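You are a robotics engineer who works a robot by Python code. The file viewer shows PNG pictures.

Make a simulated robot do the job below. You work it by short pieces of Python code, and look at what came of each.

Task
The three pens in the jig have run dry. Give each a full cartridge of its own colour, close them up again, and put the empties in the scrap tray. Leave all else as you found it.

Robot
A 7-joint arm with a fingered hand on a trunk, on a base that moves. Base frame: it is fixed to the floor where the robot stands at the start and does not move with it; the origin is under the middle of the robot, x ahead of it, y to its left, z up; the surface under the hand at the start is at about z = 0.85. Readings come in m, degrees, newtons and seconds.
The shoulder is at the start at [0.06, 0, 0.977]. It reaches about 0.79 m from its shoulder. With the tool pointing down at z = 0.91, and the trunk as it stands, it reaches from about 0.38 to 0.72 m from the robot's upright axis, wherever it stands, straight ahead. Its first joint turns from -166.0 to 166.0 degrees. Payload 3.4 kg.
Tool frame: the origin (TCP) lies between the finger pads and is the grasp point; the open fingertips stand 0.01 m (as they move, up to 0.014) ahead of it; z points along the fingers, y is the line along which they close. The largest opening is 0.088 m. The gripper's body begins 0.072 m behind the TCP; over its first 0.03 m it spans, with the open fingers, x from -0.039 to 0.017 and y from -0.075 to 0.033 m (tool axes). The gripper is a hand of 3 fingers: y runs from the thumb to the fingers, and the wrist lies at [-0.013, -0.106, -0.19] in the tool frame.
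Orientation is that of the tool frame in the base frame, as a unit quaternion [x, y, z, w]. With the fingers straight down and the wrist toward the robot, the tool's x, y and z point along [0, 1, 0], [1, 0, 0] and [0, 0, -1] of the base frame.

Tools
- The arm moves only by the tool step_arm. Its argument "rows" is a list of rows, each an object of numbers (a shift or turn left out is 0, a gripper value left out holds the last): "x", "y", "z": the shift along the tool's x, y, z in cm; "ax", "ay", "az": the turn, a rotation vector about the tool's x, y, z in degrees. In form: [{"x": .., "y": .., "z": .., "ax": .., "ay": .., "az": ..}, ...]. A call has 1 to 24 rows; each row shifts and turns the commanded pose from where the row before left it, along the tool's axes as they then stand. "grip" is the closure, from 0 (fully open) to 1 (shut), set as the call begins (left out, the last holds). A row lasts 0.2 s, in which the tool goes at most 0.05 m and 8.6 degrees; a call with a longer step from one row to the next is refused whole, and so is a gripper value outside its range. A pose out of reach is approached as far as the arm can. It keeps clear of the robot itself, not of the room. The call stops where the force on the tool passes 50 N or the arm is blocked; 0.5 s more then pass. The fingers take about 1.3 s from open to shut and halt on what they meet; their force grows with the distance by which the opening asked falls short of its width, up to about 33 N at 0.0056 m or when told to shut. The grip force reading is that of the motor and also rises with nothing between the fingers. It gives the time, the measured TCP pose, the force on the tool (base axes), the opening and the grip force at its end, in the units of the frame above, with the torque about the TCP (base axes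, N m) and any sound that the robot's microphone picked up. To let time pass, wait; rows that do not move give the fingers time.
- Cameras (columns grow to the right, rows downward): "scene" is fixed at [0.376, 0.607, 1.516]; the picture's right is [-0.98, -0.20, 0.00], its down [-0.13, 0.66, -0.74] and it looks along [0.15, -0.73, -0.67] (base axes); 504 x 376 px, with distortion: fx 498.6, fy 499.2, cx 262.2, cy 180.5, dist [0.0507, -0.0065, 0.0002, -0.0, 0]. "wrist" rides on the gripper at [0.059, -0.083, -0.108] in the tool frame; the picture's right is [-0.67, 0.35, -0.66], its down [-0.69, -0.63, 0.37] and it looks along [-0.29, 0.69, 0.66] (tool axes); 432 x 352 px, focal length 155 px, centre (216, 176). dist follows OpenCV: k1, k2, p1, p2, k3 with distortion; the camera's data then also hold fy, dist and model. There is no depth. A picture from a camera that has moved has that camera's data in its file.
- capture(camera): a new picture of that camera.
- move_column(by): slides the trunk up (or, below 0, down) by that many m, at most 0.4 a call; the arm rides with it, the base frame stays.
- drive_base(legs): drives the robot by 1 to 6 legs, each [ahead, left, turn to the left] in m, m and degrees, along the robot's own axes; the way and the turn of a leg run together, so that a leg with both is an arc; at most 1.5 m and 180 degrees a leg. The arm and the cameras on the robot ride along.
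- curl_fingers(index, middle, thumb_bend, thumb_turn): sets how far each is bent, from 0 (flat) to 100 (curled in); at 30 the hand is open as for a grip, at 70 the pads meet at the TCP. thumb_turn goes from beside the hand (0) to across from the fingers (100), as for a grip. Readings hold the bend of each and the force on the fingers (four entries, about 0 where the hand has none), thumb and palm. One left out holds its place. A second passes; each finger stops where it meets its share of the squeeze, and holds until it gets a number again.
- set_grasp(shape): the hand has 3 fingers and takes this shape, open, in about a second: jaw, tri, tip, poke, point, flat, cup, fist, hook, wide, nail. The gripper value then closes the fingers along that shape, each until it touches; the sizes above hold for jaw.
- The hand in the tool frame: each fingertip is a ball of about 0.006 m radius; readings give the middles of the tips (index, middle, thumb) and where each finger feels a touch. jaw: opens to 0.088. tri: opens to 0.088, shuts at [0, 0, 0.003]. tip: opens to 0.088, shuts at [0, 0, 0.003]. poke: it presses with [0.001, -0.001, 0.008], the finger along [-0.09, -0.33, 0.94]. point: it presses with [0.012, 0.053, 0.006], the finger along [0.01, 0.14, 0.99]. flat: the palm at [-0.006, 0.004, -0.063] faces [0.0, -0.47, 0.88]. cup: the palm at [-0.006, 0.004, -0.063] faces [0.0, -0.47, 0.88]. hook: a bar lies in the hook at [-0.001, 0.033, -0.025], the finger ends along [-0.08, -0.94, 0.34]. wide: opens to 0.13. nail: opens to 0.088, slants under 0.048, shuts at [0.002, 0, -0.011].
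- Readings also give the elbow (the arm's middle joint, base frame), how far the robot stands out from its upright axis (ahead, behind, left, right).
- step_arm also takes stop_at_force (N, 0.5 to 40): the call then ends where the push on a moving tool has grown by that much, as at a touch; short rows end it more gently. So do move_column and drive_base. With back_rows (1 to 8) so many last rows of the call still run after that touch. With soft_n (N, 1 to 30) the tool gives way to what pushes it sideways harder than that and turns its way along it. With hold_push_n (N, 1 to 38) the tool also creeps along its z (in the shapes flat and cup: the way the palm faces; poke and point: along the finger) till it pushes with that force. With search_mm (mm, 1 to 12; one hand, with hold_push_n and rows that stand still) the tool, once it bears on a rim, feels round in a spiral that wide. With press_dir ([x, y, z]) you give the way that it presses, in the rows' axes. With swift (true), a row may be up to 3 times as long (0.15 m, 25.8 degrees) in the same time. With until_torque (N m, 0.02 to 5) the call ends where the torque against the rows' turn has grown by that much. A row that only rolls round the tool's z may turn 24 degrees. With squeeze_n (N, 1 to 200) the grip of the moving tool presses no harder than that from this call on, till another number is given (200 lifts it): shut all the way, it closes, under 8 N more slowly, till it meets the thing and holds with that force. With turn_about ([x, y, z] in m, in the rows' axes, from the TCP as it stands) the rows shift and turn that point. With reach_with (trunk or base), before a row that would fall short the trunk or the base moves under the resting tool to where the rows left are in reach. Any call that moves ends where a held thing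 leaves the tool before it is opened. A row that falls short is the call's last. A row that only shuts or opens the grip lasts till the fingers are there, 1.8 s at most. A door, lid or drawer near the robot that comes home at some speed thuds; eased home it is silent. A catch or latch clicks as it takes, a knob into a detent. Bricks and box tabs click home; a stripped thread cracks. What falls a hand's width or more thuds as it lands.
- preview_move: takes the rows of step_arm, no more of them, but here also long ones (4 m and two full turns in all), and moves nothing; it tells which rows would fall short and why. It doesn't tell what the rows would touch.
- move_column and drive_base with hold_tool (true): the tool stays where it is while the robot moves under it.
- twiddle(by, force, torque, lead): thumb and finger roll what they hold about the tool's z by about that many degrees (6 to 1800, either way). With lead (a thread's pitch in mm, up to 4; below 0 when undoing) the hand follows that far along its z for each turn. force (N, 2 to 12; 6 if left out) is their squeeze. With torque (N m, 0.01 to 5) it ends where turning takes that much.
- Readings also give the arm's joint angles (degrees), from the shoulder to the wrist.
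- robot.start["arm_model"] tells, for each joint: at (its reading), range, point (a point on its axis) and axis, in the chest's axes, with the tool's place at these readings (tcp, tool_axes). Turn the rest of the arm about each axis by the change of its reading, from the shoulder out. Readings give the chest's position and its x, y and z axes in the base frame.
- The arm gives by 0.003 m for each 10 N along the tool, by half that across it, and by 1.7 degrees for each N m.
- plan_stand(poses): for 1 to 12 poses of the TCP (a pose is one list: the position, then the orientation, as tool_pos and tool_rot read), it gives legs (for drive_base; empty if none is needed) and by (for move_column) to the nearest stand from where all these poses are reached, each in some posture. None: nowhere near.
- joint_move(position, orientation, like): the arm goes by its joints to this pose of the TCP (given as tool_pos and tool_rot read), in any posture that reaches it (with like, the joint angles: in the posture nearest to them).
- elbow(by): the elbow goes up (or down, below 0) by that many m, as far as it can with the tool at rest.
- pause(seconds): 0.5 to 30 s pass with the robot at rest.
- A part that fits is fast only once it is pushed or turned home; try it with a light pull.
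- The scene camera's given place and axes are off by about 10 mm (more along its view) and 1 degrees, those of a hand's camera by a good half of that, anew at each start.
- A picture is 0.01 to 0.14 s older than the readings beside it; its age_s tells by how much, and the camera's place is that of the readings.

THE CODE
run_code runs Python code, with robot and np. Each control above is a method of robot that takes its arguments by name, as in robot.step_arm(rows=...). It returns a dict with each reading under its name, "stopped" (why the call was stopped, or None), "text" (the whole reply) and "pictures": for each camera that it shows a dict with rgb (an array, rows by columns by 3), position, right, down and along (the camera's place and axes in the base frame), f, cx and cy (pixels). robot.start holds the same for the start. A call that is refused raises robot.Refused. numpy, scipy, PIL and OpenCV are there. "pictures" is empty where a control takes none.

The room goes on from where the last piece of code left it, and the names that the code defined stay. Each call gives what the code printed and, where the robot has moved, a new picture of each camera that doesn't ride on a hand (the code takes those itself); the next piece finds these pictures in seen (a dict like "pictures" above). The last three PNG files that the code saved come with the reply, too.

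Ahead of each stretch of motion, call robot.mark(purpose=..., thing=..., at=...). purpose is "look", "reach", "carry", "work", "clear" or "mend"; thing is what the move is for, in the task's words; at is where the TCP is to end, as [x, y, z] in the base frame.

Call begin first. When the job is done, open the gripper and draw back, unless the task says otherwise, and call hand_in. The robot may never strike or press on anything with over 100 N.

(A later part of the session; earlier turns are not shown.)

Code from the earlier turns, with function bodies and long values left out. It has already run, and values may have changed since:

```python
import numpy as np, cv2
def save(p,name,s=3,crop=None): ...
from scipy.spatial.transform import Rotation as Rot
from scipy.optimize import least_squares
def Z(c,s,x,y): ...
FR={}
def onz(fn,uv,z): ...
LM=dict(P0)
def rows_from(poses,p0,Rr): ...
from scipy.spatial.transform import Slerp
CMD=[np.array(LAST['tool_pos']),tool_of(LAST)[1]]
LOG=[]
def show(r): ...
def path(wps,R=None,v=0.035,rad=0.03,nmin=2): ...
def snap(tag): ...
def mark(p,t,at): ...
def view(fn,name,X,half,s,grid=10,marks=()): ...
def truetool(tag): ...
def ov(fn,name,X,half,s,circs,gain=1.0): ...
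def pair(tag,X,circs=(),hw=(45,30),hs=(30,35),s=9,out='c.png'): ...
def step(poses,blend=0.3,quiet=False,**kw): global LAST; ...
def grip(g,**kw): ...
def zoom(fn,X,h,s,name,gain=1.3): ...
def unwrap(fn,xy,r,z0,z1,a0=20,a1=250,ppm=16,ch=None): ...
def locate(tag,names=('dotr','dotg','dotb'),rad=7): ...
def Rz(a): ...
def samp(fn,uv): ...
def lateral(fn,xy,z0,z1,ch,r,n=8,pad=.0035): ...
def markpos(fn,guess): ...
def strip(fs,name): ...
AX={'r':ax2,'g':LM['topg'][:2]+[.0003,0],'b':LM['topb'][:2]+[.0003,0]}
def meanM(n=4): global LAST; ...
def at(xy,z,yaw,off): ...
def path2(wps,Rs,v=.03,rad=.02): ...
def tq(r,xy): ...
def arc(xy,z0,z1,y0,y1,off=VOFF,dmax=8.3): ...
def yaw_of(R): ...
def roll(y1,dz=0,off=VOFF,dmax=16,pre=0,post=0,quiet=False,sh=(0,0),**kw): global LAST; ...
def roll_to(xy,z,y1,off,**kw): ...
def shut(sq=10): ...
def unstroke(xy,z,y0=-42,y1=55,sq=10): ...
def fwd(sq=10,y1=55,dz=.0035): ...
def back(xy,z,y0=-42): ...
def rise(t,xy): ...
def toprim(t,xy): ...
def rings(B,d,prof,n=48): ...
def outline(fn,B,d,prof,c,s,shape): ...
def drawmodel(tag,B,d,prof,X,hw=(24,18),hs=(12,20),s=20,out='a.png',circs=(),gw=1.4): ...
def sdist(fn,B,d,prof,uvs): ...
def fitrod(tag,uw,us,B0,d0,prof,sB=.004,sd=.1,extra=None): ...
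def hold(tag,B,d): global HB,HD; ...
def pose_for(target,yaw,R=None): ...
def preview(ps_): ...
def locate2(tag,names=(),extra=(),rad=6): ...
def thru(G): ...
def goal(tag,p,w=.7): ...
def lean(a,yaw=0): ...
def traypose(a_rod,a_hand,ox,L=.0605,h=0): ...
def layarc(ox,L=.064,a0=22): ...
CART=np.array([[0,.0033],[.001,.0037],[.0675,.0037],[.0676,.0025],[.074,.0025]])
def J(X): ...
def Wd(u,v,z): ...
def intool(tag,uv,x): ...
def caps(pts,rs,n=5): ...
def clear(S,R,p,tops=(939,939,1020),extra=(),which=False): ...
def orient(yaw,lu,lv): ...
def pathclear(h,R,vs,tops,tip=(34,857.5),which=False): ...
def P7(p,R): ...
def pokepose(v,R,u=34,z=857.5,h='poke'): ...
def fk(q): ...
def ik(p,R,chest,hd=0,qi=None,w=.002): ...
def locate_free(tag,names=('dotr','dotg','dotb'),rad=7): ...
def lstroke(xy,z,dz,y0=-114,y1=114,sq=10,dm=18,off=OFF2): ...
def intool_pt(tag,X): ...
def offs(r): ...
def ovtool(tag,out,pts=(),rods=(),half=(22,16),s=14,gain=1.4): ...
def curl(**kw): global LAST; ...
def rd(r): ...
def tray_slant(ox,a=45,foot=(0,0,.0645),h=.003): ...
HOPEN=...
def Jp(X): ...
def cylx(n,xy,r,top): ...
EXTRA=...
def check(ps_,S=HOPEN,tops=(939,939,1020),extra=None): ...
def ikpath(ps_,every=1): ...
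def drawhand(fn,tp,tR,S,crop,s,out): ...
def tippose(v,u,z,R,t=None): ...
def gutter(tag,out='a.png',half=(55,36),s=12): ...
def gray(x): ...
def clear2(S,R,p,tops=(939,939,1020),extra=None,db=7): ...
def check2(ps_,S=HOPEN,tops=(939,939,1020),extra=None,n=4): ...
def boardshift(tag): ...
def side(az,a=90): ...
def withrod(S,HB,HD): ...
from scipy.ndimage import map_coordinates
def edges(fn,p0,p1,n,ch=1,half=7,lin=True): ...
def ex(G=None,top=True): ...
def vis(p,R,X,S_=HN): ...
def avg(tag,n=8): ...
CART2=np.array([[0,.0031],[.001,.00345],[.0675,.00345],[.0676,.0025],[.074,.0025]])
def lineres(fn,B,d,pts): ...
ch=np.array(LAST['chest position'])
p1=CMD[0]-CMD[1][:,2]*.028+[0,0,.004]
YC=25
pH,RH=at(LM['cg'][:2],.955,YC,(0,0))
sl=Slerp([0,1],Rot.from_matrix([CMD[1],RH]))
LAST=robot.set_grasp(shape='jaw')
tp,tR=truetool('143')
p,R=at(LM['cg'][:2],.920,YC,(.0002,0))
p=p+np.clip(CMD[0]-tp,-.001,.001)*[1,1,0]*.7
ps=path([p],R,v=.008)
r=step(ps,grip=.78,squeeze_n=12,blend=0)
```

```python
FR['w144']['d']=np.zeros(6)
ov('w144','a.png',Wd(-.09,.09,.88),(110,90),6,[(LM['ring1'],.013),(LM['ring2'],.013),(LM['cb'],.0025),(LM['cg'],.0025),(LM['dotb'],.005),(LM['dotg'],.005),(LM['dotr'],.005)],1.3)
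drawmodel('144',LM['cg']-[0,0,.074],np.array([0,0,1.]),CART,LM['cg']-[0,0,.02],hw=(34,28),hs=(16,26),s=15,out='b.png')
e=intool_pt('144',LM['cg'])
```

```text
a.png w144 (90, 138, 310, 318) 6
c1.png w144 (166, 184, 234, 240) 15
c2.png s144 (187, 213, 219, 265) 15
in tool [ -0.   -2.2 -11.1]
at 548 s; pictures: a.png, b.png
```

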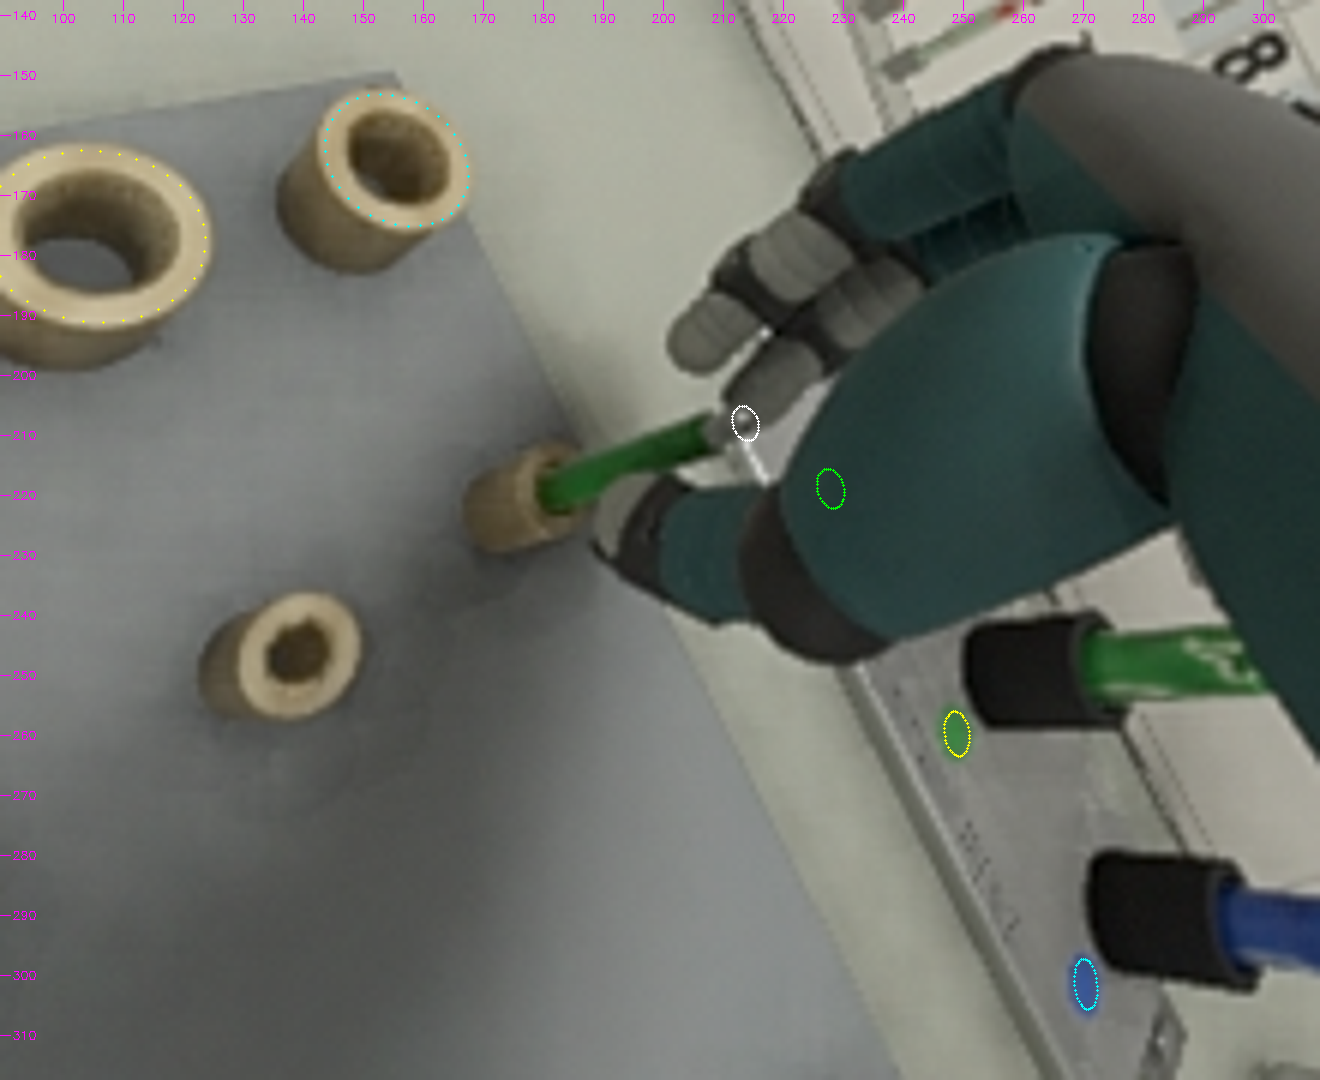

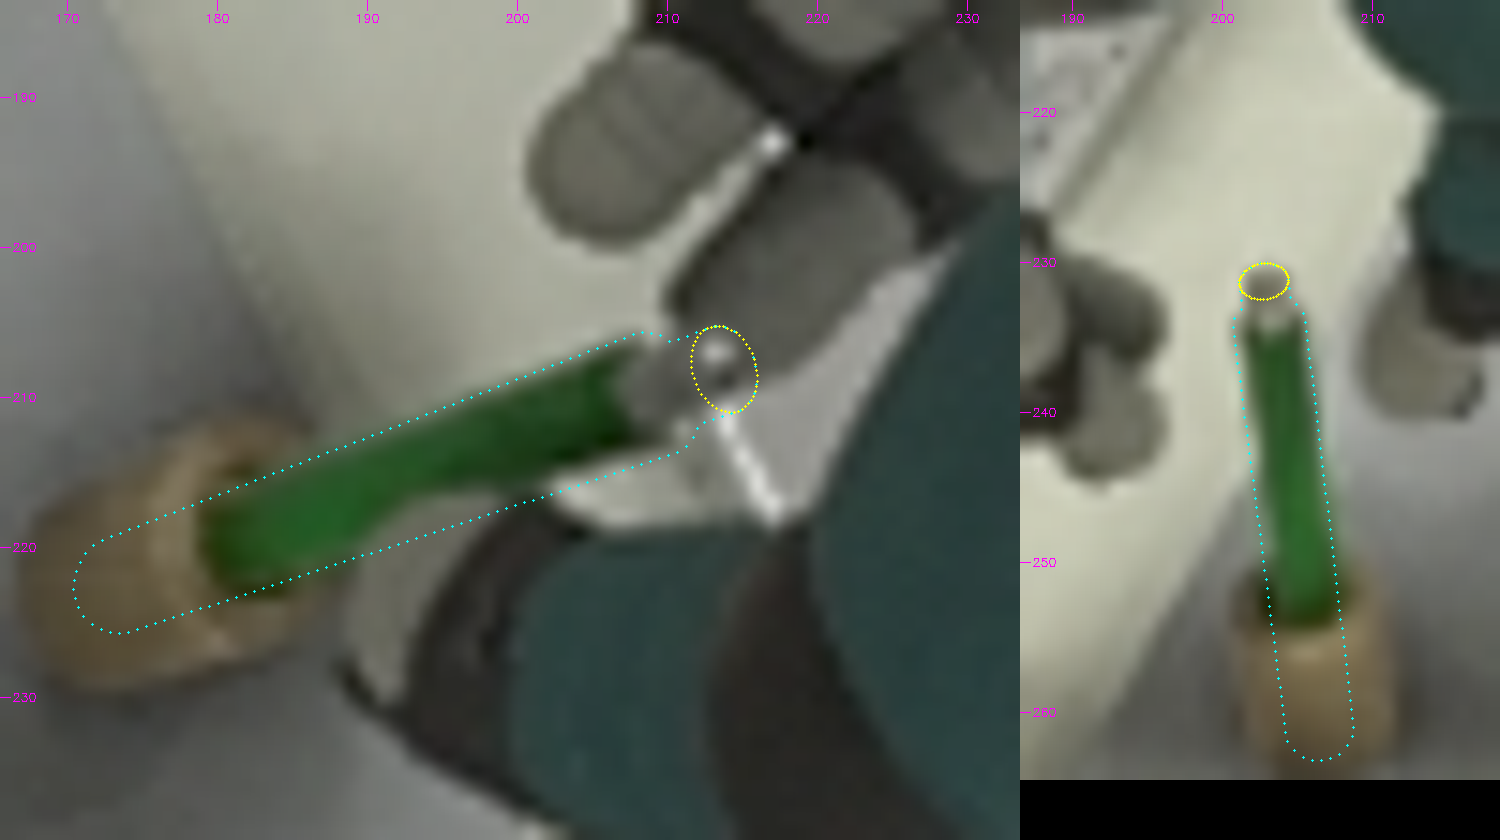

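```python
p=CMD[0]+CMD[1]@np.array([0,-.0016,0])
mark('reach','full green cartridge',p)
r=step([(p,CMD[1])],blend=0)
r=curl(index=71,middle=71,thumb_bend=70); show(r)
snap('145'); locate('145',('dotg','dotb')); e=intool_pt('145',LM['cg'])
drawmodel('145',LM['cg']-[0,0,.074],np.array([0,0,1.]),CART,LM['cg']-[0,0,.02],hw=(34,28),hs=(16,26),s=15)
```

```text
t 548.2 pos [0.5616 0.113  0.919 ] cmd [0.5611 0.1123 0.92  ] rot [ 0.   0.2 24.6] F [1.0, -0.4, -0.2] M [-0.04, -0.01, 0.0] gap 0.0191 gf 0.1 ff [0.0, 0.0, 0.0, 0.1, 0.0, 0.0] stopped None {}
t 549.5 bend [71.0, 71.0, 69.0, 100.0] ff [4.0, 1.7, 0.1, 0.0, 3.7, 0.0] F [-0.8, 1.0, 0.5] tips [[3.8, 3.9, 2.1], [-8.9, 4.2, 1.9], [-0.9, -7.5, 3.6]] touch [[0.6, 2.6, 2.5], [-4.1, 1.8, 1.6], [-1.2, -2.8, 2.9]] None 
t 549.5 pos [0.5615 0.113  0.919 ] cmd [0.5611 0.1123 0.92  ] rot [ 0.   0.2 24.6] F [-0.8, 1.0, 0.5] M [0.02, 0.03, -0.03] gap 0.0002 gf 4.9 ff [4.0, 1.7, 0.1, 0.0, 3.7, 0.0] stopped None {}
145 d [ 0.5  0.2 -0.1  0.2 -0.1  0.3] cost 0.3 [0.562  0.1132 0.9189]
in tool [ -0.8  -0.4 -11.7]
c1.png w145 (166, 183, 234, 239) 15
c2.png s145 (187, 213, 219, 265) 15
at 550 s; pictures: scene, a.png
```

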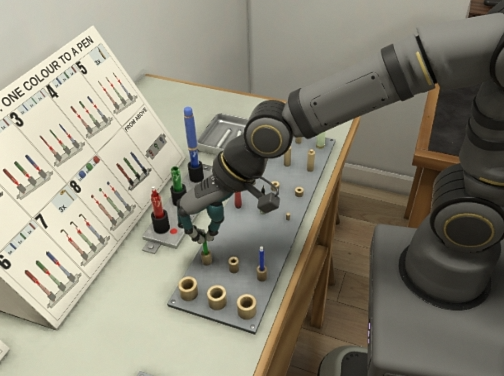

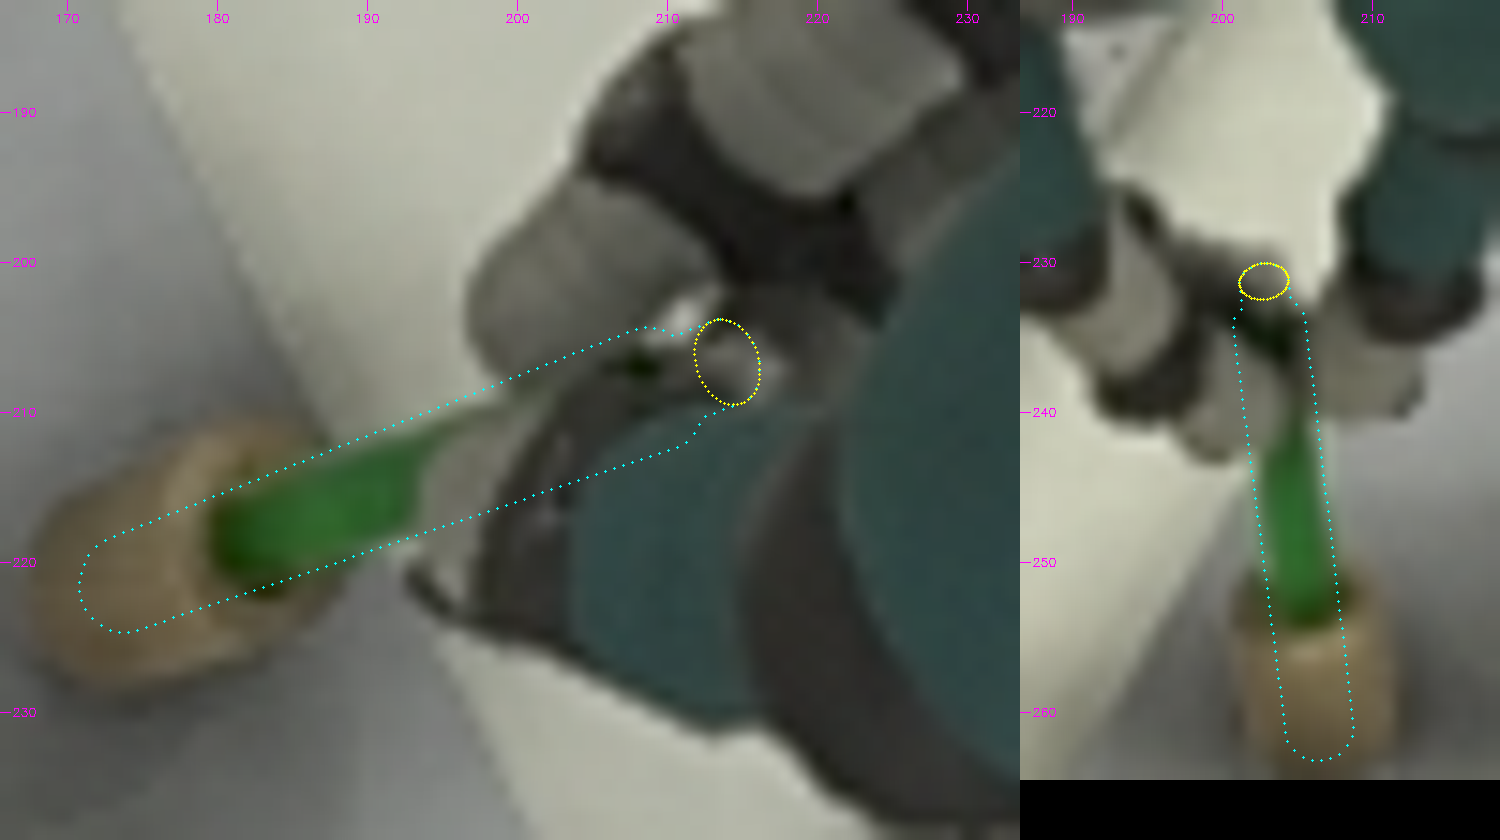

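```python
HB=np.array([-.0005,-.0003,.0623]); HD=np.array([0,0,-1.])
pG,RG=pose_for(np.r_[AX['g'][:2],.946],YC)
mark('carry','full green cartridge',pG)
ps=[(CMD[0]+[0,0,z],CMD[1]) for z in (.003,.008,.015,.023,.031,.036)]
r=step(ps,blend=0); rd(r)
ff=r['finger forces']
if min(ff[0],ff[1],ff[4])>1.2 and not r['stopped']:
    ps=path([CMD[0]+[0,0,.015],Wd(-.05,.05,1.016),pG+[0,0,.006],pG],RG,v=.022,rad=.02); check2(ps,withrod(HOPEN,HB,HD),tops=(958,939,1020),extra=[e for e in EXTRA if e[0]!='cg'])
    r=step(ps); rd(r)
snap('146'); locate('146'); tp,tR=truetool('146')
drawmodel('146',tp+tR@HB,tR@HD,CART,tp+tR@HB+[0,0,.015],hw=(30,22),hs=(14,28),s=16,circs=[(np.r_[AX['g'][:2],.939],.0051)])
```

```text
t 551.2 pos [0.5611 0.1139 0.9553] cmd [0.5611 0.1123 0.956 ] rot [ 0.   0.2 24.6] F [0.3, 0.4, 0.7] M [0.04, -0.02, 0.01] gap 0.0002 gf 5.9 ff [3.7, 3.5, 0.0, 0.1, 3.9, 0.0] stopped None {}
t 551.2 bend [72.0, 70.0, 70.0, 100.0] ff [3.7, 3.5, 0.0, 0.1, 3.9, 0.0] F [0.3, 0.4, 0.7] tips [[5.7, 2.0, 2.1], [-8.0, 5.6, 2.9], [-0.4, -5.6, 1.7]] touch [[1.5, 2.4, 1.2], [-5.6, 4.3, 2.1], [-2.0, -1.3, 1.9]] None 
[(6.3, 'pen1', [0, 0, 59], 11), (38.5, 'pen0', [0, 0, 59], 7), (46.8, 'pen2', [0, -21, -14], 11), (49.3, 'sock1', [0, 0, 59], 11)]
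t 554.2 pos [ 0.6465 -0.0133  1.0075] cmd [ 0.6467 -0.0132  1.0081] rot [ 0.   0.2 24.6] F [-0.5, -0.4, 0.2] M [-0.03, 0.03, 0.02] gap 0.0002 gf 5.8 ff [3.5, 3.6, 0.0, 0.0, 3.9, 0.0] stopped None {}
t 554.2 bend [72.0, 70.0, 70.0, 100.0] ff [3.5, 3.6, 0.0, 0.0, 3.9, 0.0] F [-0.5, -0.4, 0.2] tips [[4.0, 0.2, 1.1], [-7.7, 6.9, 3.0], [0.4, -4.3, 1.8]] touch [[0.5, 1.3, 1.9], [-4.7, 5.0, 1.9], [-2.2, -1.0, 2.0]] None 
146 d [-0.4 -0.6 -0.  -0.3  0.2  0.4] cost 0.5 [ 0.6461 -0.0139  1.0075]
c1.png w146 (149, 199, 209, 243) 16
c2.png s146 (159, 130, 187, 186) 16
at 554 s; pictures: scene, a.png
```

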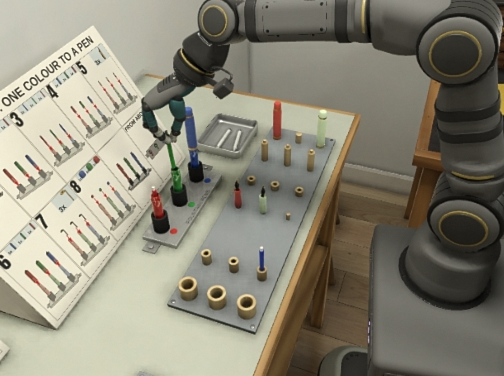

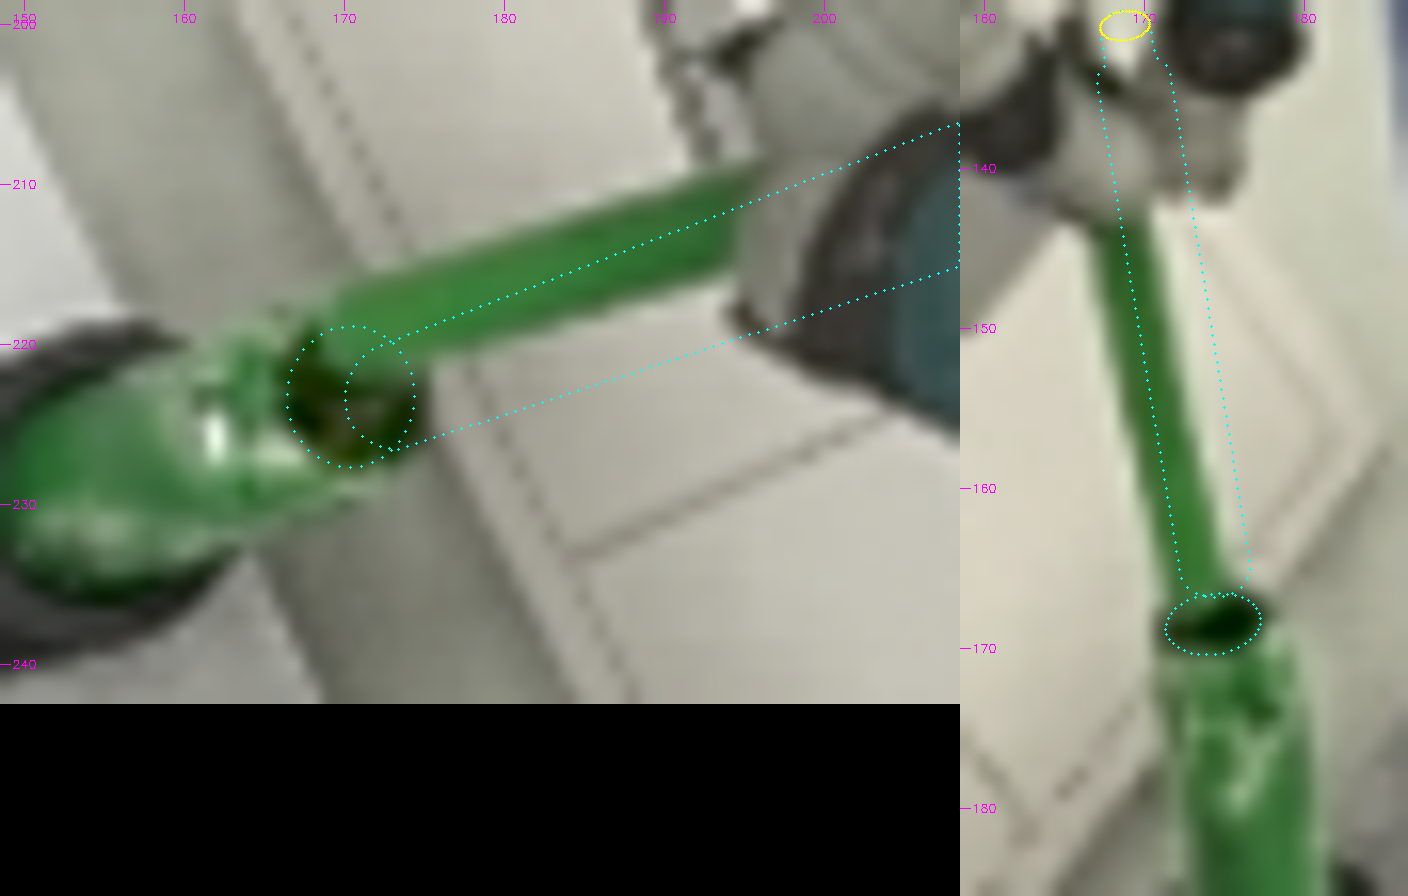

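```python
snap('147'); FR['w147']['d']=FR['w146']['d']
cw=(149,199); cs=(159,130); Zs=lambda x,y:Z(cs,16,x-960,y)
print('moved',np.abs(FR['w147']['p']['rgb'].astype(float)-FR['w146']['p']['rgb']).mean(2)[205:225,172:200].max())
uw,ws=edges('w146',Z(cw,16,470,300),Z(cw,16,680,238),5,ch=2,half=6); print(ws)
us,ws=edges('s146',Zs(1128,270),Zs(1190,550),8,ch=2,half=4.2); print(ws)
uw=np.r_[uw,[Z(cw,16,322,335),Z(cw,16,345,372)]]; us=np.r_[us,[Zs(1200,612)]]
B,d=fitrod('146',uw,us,tp+tR@HB,tR@HD,CART2,sB=[.006,.006,.0012],sd=.2); hold('146',B,d)
print('foot - axis',np.round((B[:2]-AX['g'][:2])*1000,1),B[2],'at grip',np.round(tR.T@(B+d*.061-tp)*1000,1))
drawmodel('146',B,d,CART2,B+[0,0,.015],hw=(30,22),hs=(14,28),s=16,circs=[(np.r_[AX['g'][:2],.939],.0051)])
```

```text
moved 8.0
[7.62 7.74 7.62 7.73 7.65]
[7.57 7.45 7.49 7.25 7.19 7.   7.17 7.05]
B [ 0.6468 -0.0095  0.946 ] lean deg [-0.5 -2.2] res [ 0.6  0.6  0.6  0.6  0.4  0.5  0.4  0.4  0.3  0.3  0.1  0.   0.4  3.   0.5  2.8  0.6  2.6  0.7  2.4  0.8  2.2  0.9  1.9  1.3  1.7  1.4  1.5 -0.3] sd [0.71 0.61 1.19 1.38 1.09]
in tool: foot [ 4.   2.  61.5] axis [-0.034 -0.022 -0.999]
foot - axis [0.1 4.3] 0.9460086890110349 at grip [2.  0.7 0.5]
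c1.png w146 (147, 194, 207, 238) 16
c2.png s146 (157, 132, 185, 188) 16
at 554 s; pictures: a.png
```

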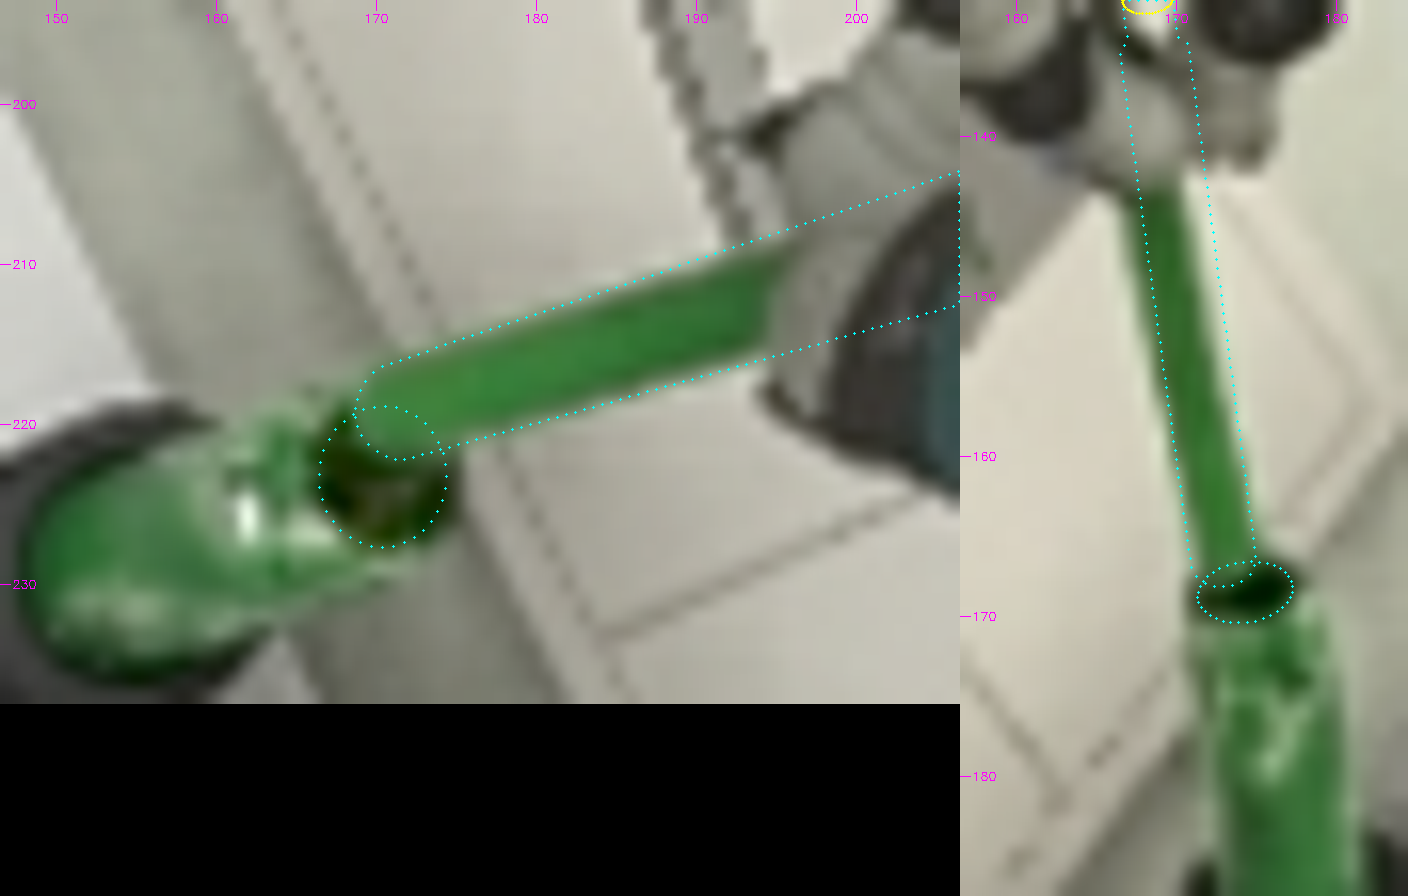

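```python
def mids(fn,p0,p1,n,half,ch=2):
    im=FR[fn]['p']['rgb'].astype(float)[...,ch]; p0=np.array(p0,float);p1=np.array(p1,float); a=(p1-p0)/np.linalg.norm(p1-p0); nn=np.array([-a[1],a[0]]); out=[];ws=[]
    for s_ in np.linspace(0,1,n):
        c=p0+(p1-p0)*s_; ts=np.linspace(-half,half,201); pr=np.mean([map_coordinates(im,[(c+a*o)[1]+nn[1]*ts,(c+a*o)[0]+nn[0]*ts],order=3) for o in(-1,0,1)],0)
        i0=np.argmin(np.where(np.abs(ts)<half*.5,pr,999)); lo=pr[i0]; e=[]
        for sg in(-1,1):
            bg=pr[sg*ts>half-1].mean(); th=(bg+lo)/2; i=i0
            while 0<i<200 and pr[i]<th: i+=sg
            e.append(ts[i])
        out.append(c+nn*np.mean(e)); ws.append(e[1]-e[0])
    print(fn,'widths',np.round(ws,1)); return np.array(out)
def cfit(tag,mw,ms,B0,d0,prof,ew=(),es=(),sz=.0012,L=.074):
    def res(x):
        B=np.array(B0)+x[:3]*.001; d=np.array(d0,float)+np.r_[x[3:5]*.02,0]; d/=np.linalg.norm(d)
        return np.r_[lineres('w'+tag,B,d,mw)/.25,lineres('s'+tag,B,d,ms)/.2,sdist('w'+tag,B,d,prof,ew)/.5 if len(ew) else [],sdist('s'+tag,B,d,prof,es)/.4 if len(es) else [],x[:2]/8,x[2]*.001/sz,x[3:]/10],B,d
    s=least_squares(lambda x:res(x)[0],np.ones(5)*.05,jac=lambda x:np.array([(res(x+e*.1)[0]-res(x-e*.1)[0])/.2 for e in np.eye(5)]).T,loss='soft_l1'); r_,B,d=res(s.x)
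    print('B',B,'lean',np.round(np.degrees(d[:2]),1),'res',np.round(r_[:-5],1),'sd',np.round(np.sqrt(np.diag(np.linalg.inv(s.jac.T@s.jac))),2)); return B,d
mw=mids('w146',Z(cw,16,470,300),Z(cw,16,680,238),5,6.5); ms=mids('s146',Zs(1128,270),Zs(1190,550),8,4.5)
B,d=cfit('146',mw,ms,tp+tR@np.array([0,0,.0623]),np.array([0,0,1.]),CART2,[Z(cw,16,322,335),Z(cw,16,345,372)],[Zs(1200,615)]); hold('146',B,d)
print('foot - axis',np.round((B[:2]-AX['g'][:2])*1000,1),B[2],'at grip',np.round(tR.T@(B+d*.061-tp)*1000,1))
drawmodel('146',B,d,CART2,B+[0,0,.015],hw=(30,22),hs=(14,28),s=16,circs=[(np.r_[AX['g'][:2],.939],.0051)])
```

```text
w146 widths [6.2 6.4 6.3 6.4 6.4]
s146 widths [4.1 4.  4.1 4.  3.9 3.9 4.  3.9]
B [ 0.6463 -0.0093  0.9462] lean [ 3.9 -4.1] res [-0.2 -0.1  0.  -0.1  0.2  0.1  0.1 -0.1 -0.3 -0.2  0.1  0.6  0.3 -0.1 -0.4 -0.2] sd [0.38 0.46 0.77 0.77 0.92]
in tool: foot [ 4.3  1.6 61.3] axis [-0.086  0.045 -0.995]
foot - axis [-0.4  4.4] 0.9462204908953308 at grip [-1.   4.3  0.5]
c1.png w146 (147, 194, 207, 238) 16
c2.png s146 (158, 132, 186, 188) 16
at 554 s; pictures: a.png
```

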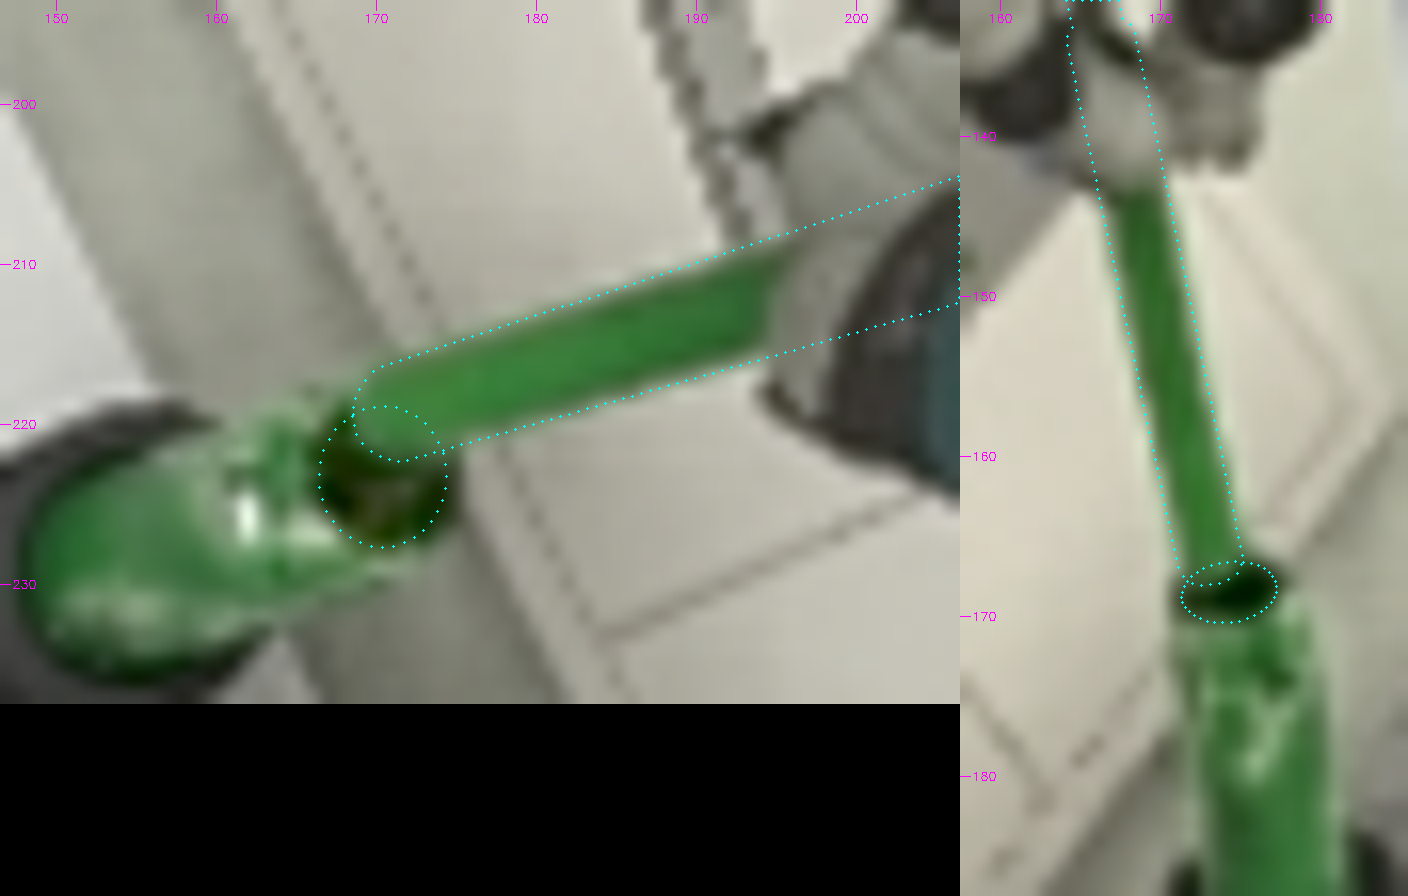

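```python
p,R=pose_for(np.r_[AX['g'][:2],.9435],0,CMD[1]); off=(CMD[0]-tp); print(off); p=p+off*[.5,.5,1]
ps=path([p],R,v=.004,nmin=3)+[(p-[0,0,z],R) for z in (.001,.004,.0075)]
mark('carry','full green cartridge',ps[-1][0])
r=step(ps,blend=0,stop_at_force=2.5); rd(r)
snap('148'); locate('148'); tp,tR=truetool('148'); print(np.round((tp+tR@HB-np.r_[AX['g'][:2],.939])*1000,1))
drawmodel('148',tp+tR@HB,tR@HD,CART2,tp+tR@HB+[0,0,.015],hw=(30,22),hs=(14,28),s=16,circs=[(np.r_[AX['g'][:2],.939],.0051)])
```

```text
[0.0007 0.0006 0.0006]
t 556.2 pos [ 0.6417 -0.015   0.9983] cmd [ 0.6426 -0.0136  0.9983] rot [-5.  -2.7 24.6] F [-0.3, -0.7, -0.4] M [-0.03, 0.0, -0.02] gap 0.0002 gf 0.0 ff [0.1, 0.1, 0.1, 0.1, 0.1, 0.1] stopped stopped in row 6: the held thing left the tool; the commanded pose is now the measured one {}
t 556.2 bend [71.0, 71.0, 70.0, 100.0] ff [0.1, 0.1, 0.1, 0.1, 0.1, 0.1] F [-0.3, -0.7, -0.4] tips [[5.3, 3.7, 2.6], [-8.7, 3.1, 2.1], [-0.4, -7.2, 2.3]] touch [] stopped in row 6: the held thing left the tool; the commanded pose is now the measured one 
148 d [ 0.5  0.1 -1.   0.1 -0.2  0.1] cost 1.1 [ 0.6422 -0.0149  0.9973]
[-0.1 -1.2 -3. ]
c1.png w148 (148, 194, 208, 238) 16
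c2.png s148 (159, 134, 187, 190) 16
at 557 s; pictures: scene, a.png
```

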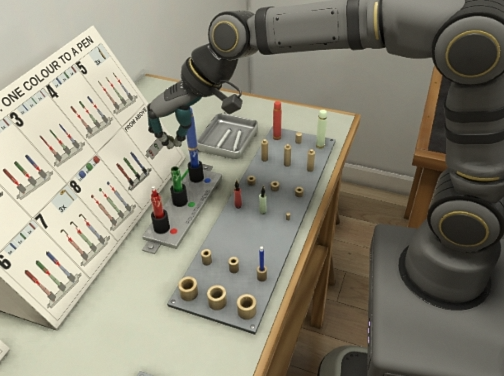

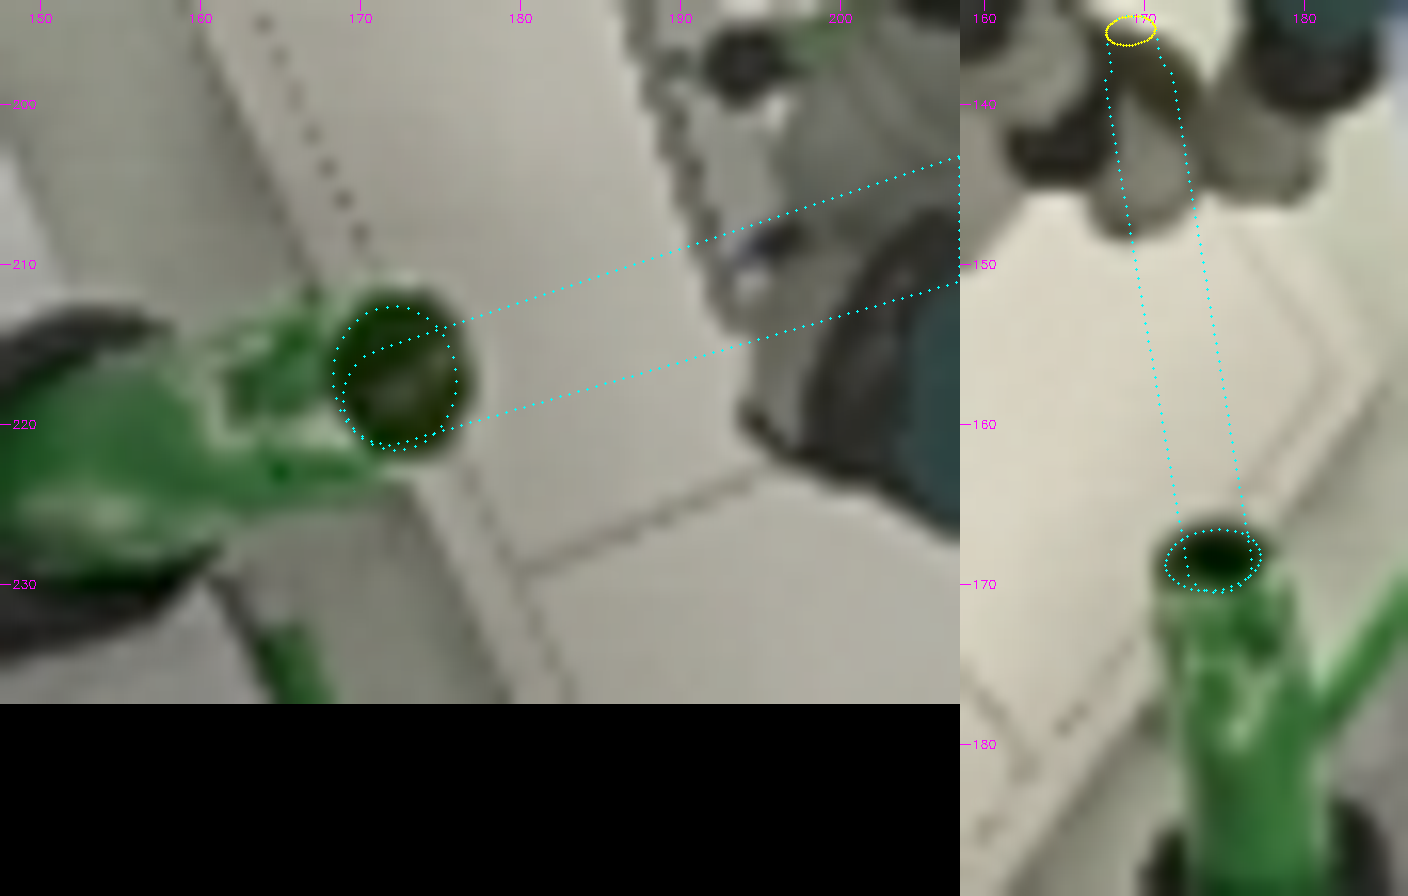

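```python
print(LOG[-1]['text'][-400:])
snap('149'); locate('149'); 
view('s149','b.png',Wd(.04,-.06,.854),(36,36),14); view('w149','a.png',Wd(.04,-.06,.854),(50,45),11); save(FR['w149']['p'],'c.png',3); boardshift('149')
```

```text
ints allow a turn about the tool's z of: [140.0, -90.0]
trunk travel left (down, up): [-0.447, 0.143]
robot x, y, heading: [0.1118, 0.0324, -0.3]
stands out: [0.572, 0.263, 0.266, 0.266]
chest position: [0.11, 0.0298, 0.973]
chest axes: [[1.0, 0.0001, 0.0003], [-0.0001, 1.0, -0.0004], [-0.0003, 0.0004, 1.0]]
stopped in row 6: the held thing left the tool; the commanded pose is now the measured one
149 d [ 0.5  0.1 -1.   0.  -0.2  0.1] cost 1.0 [ 0.6422 -0.0149  0.9973]
b.png s149 (139, 142, 211, 214) 14
a.png w149 (127, 201, 227, 291) 11
board px [-4.8 -0.4] [-3.9 -0.3]
at 557 s; pictures: b.png, a.png, c.png
```

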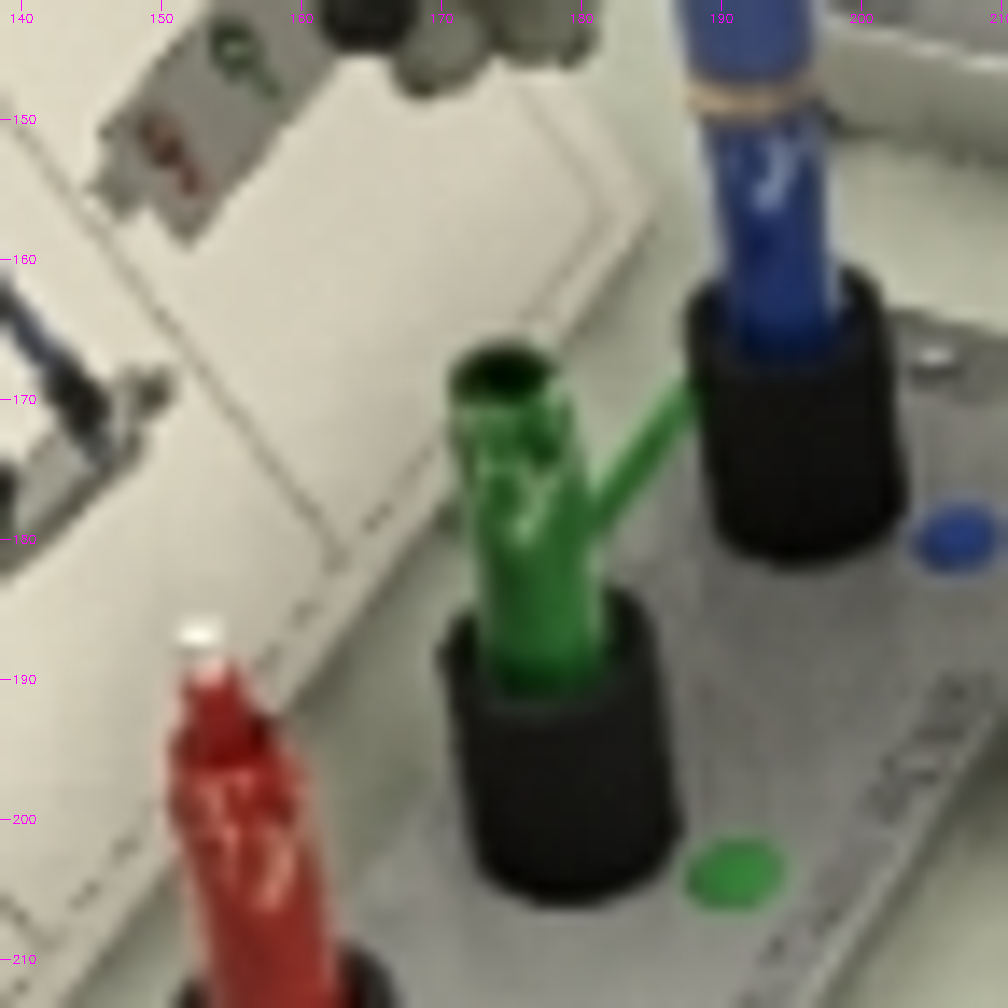

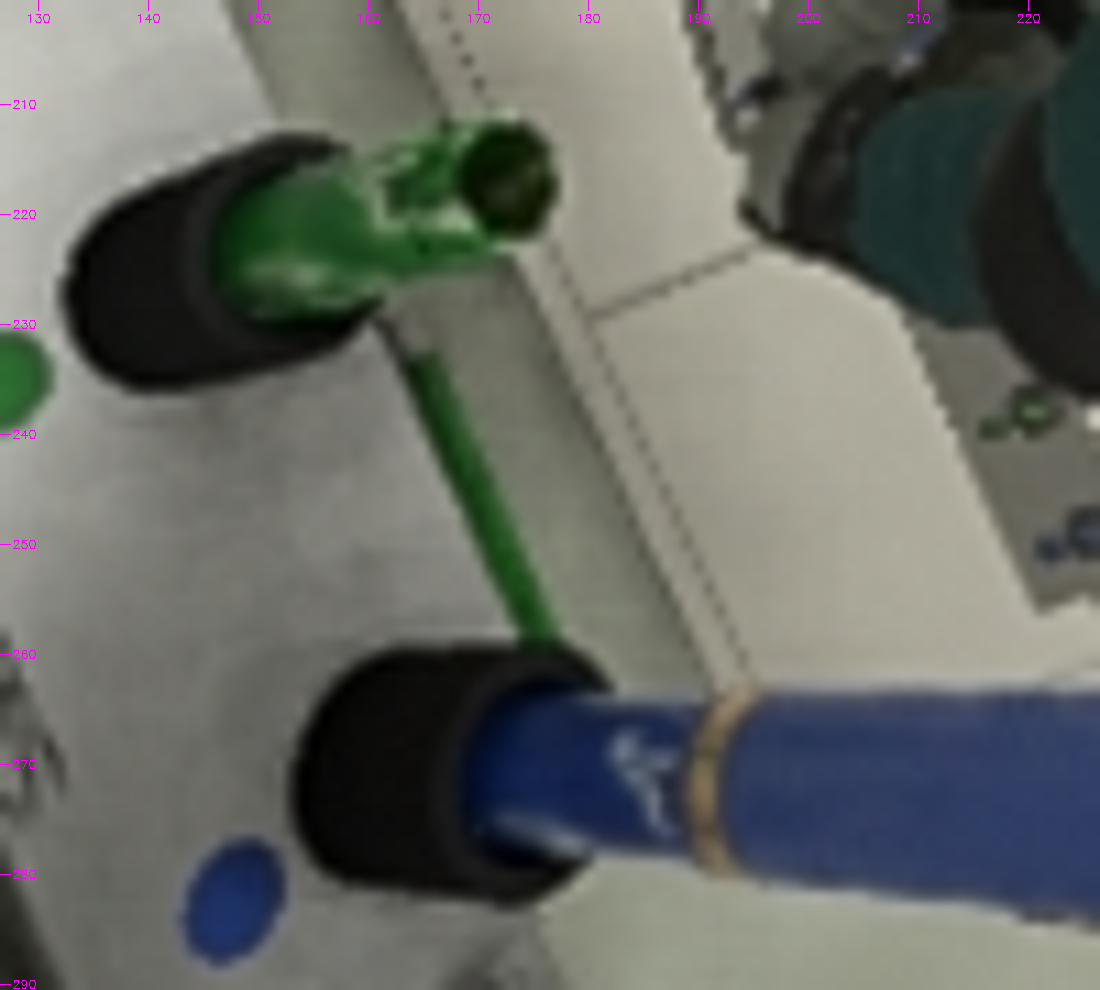

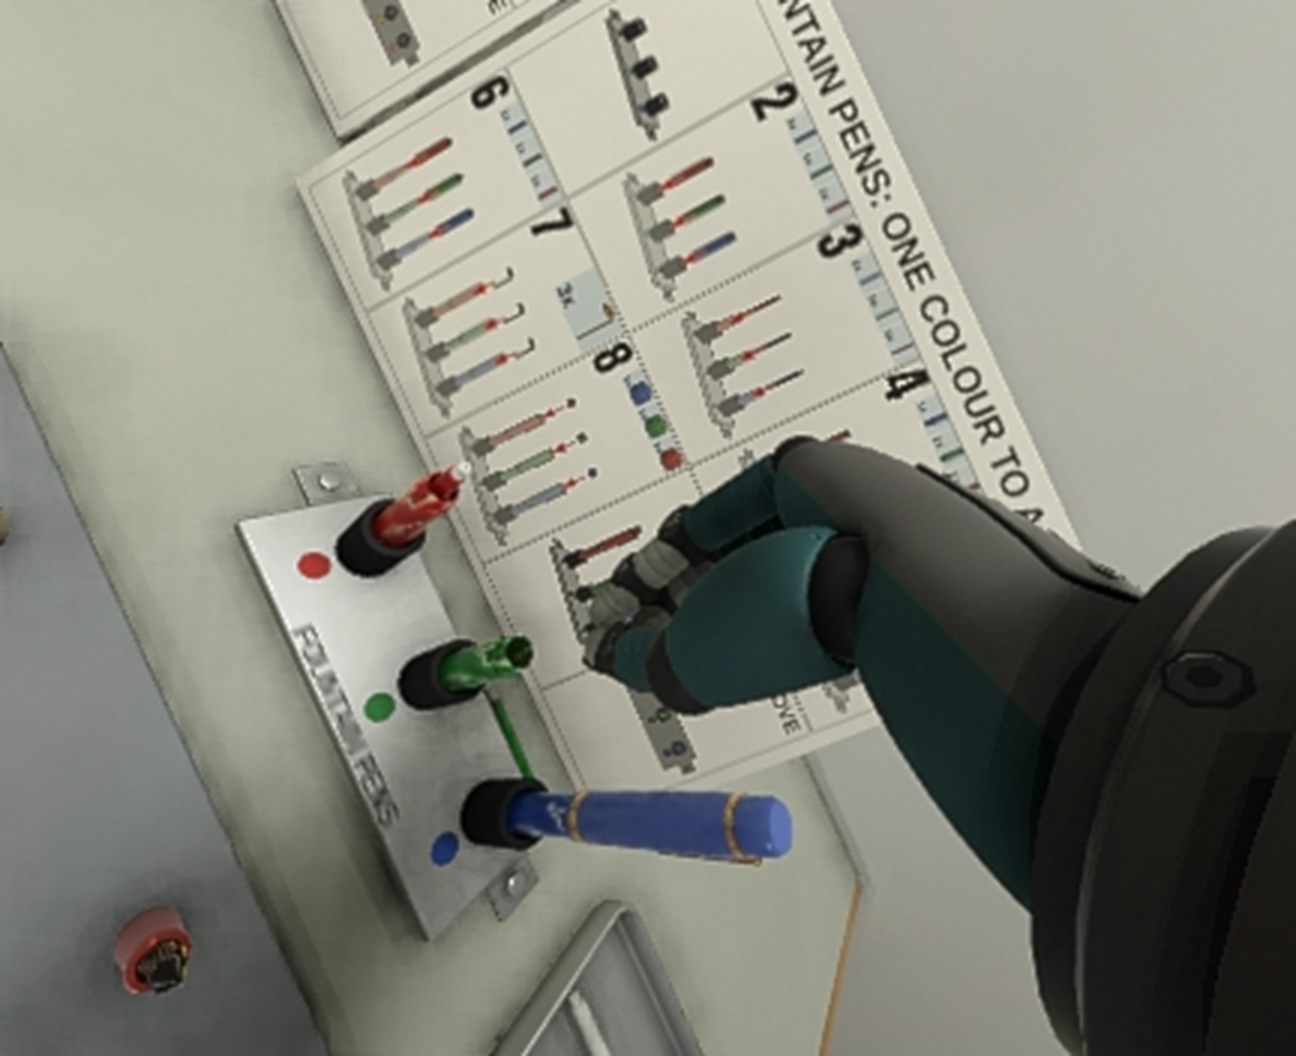

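```python
avg('149',10)
ov('w149','a.png',Wd(.029,-.03,.854),(16,16),30,[],1.5)
ov('w149','b.png',Wd(.029,-.095,.854),(20,20),24,[],1.8)
ov('s149','c.png',Wd(.029,-.07,.854),(18,20),24,[],1.5)
cw=(127,201); cs=(139,142)
print(J(onz('w149',Z(cw,11,422,355),.8535)),J(onz('w149',Z(cw,11,545,640),.8535)),J(onz('s149',Z(cs,14,600,512),.8535)),J(onz('s149',Z(cs,14,688,392),.8535)))
print('board corner',J(onz('s149',Z(cs,14,655,205),.851)),'foot',J(onz('w149',Z(cw,11,700,680),.85)),J(onz('w149',Z(cw,11,400,20),.85)),'jig edge',J(onz('w149',Z(cw,11,380,325),.86)),J(onz('w149',Z(cw,11,522,640),.86)))
print('tray corner',J(onz('w149',(615/3,903/3),.868)))
```

```text
a.png w149 (148, 218, 180, 250) 30
b.png w149 (161, 250, 201, 290) 24
c.png s149 (164, 156, 200, 196) 24
[ 31.  -28.1 853.5] [ 29.6 -74.4 853.5] [ 29.2 -64.4 853.5] [ 28.9 -91.7 853.5]
board corner [  53.5 -130.8  851. ] foot [ 52.1 -98.5 850. ] [ 53.4  18.6 850. ] jig edge [ 23.6 -19.7 860. ] [ 22.9 -69.5 860. ]
tray corner [  35.7 -155.3  868. ]
at 557 s; pictures: a.png, b.png, c.png
```

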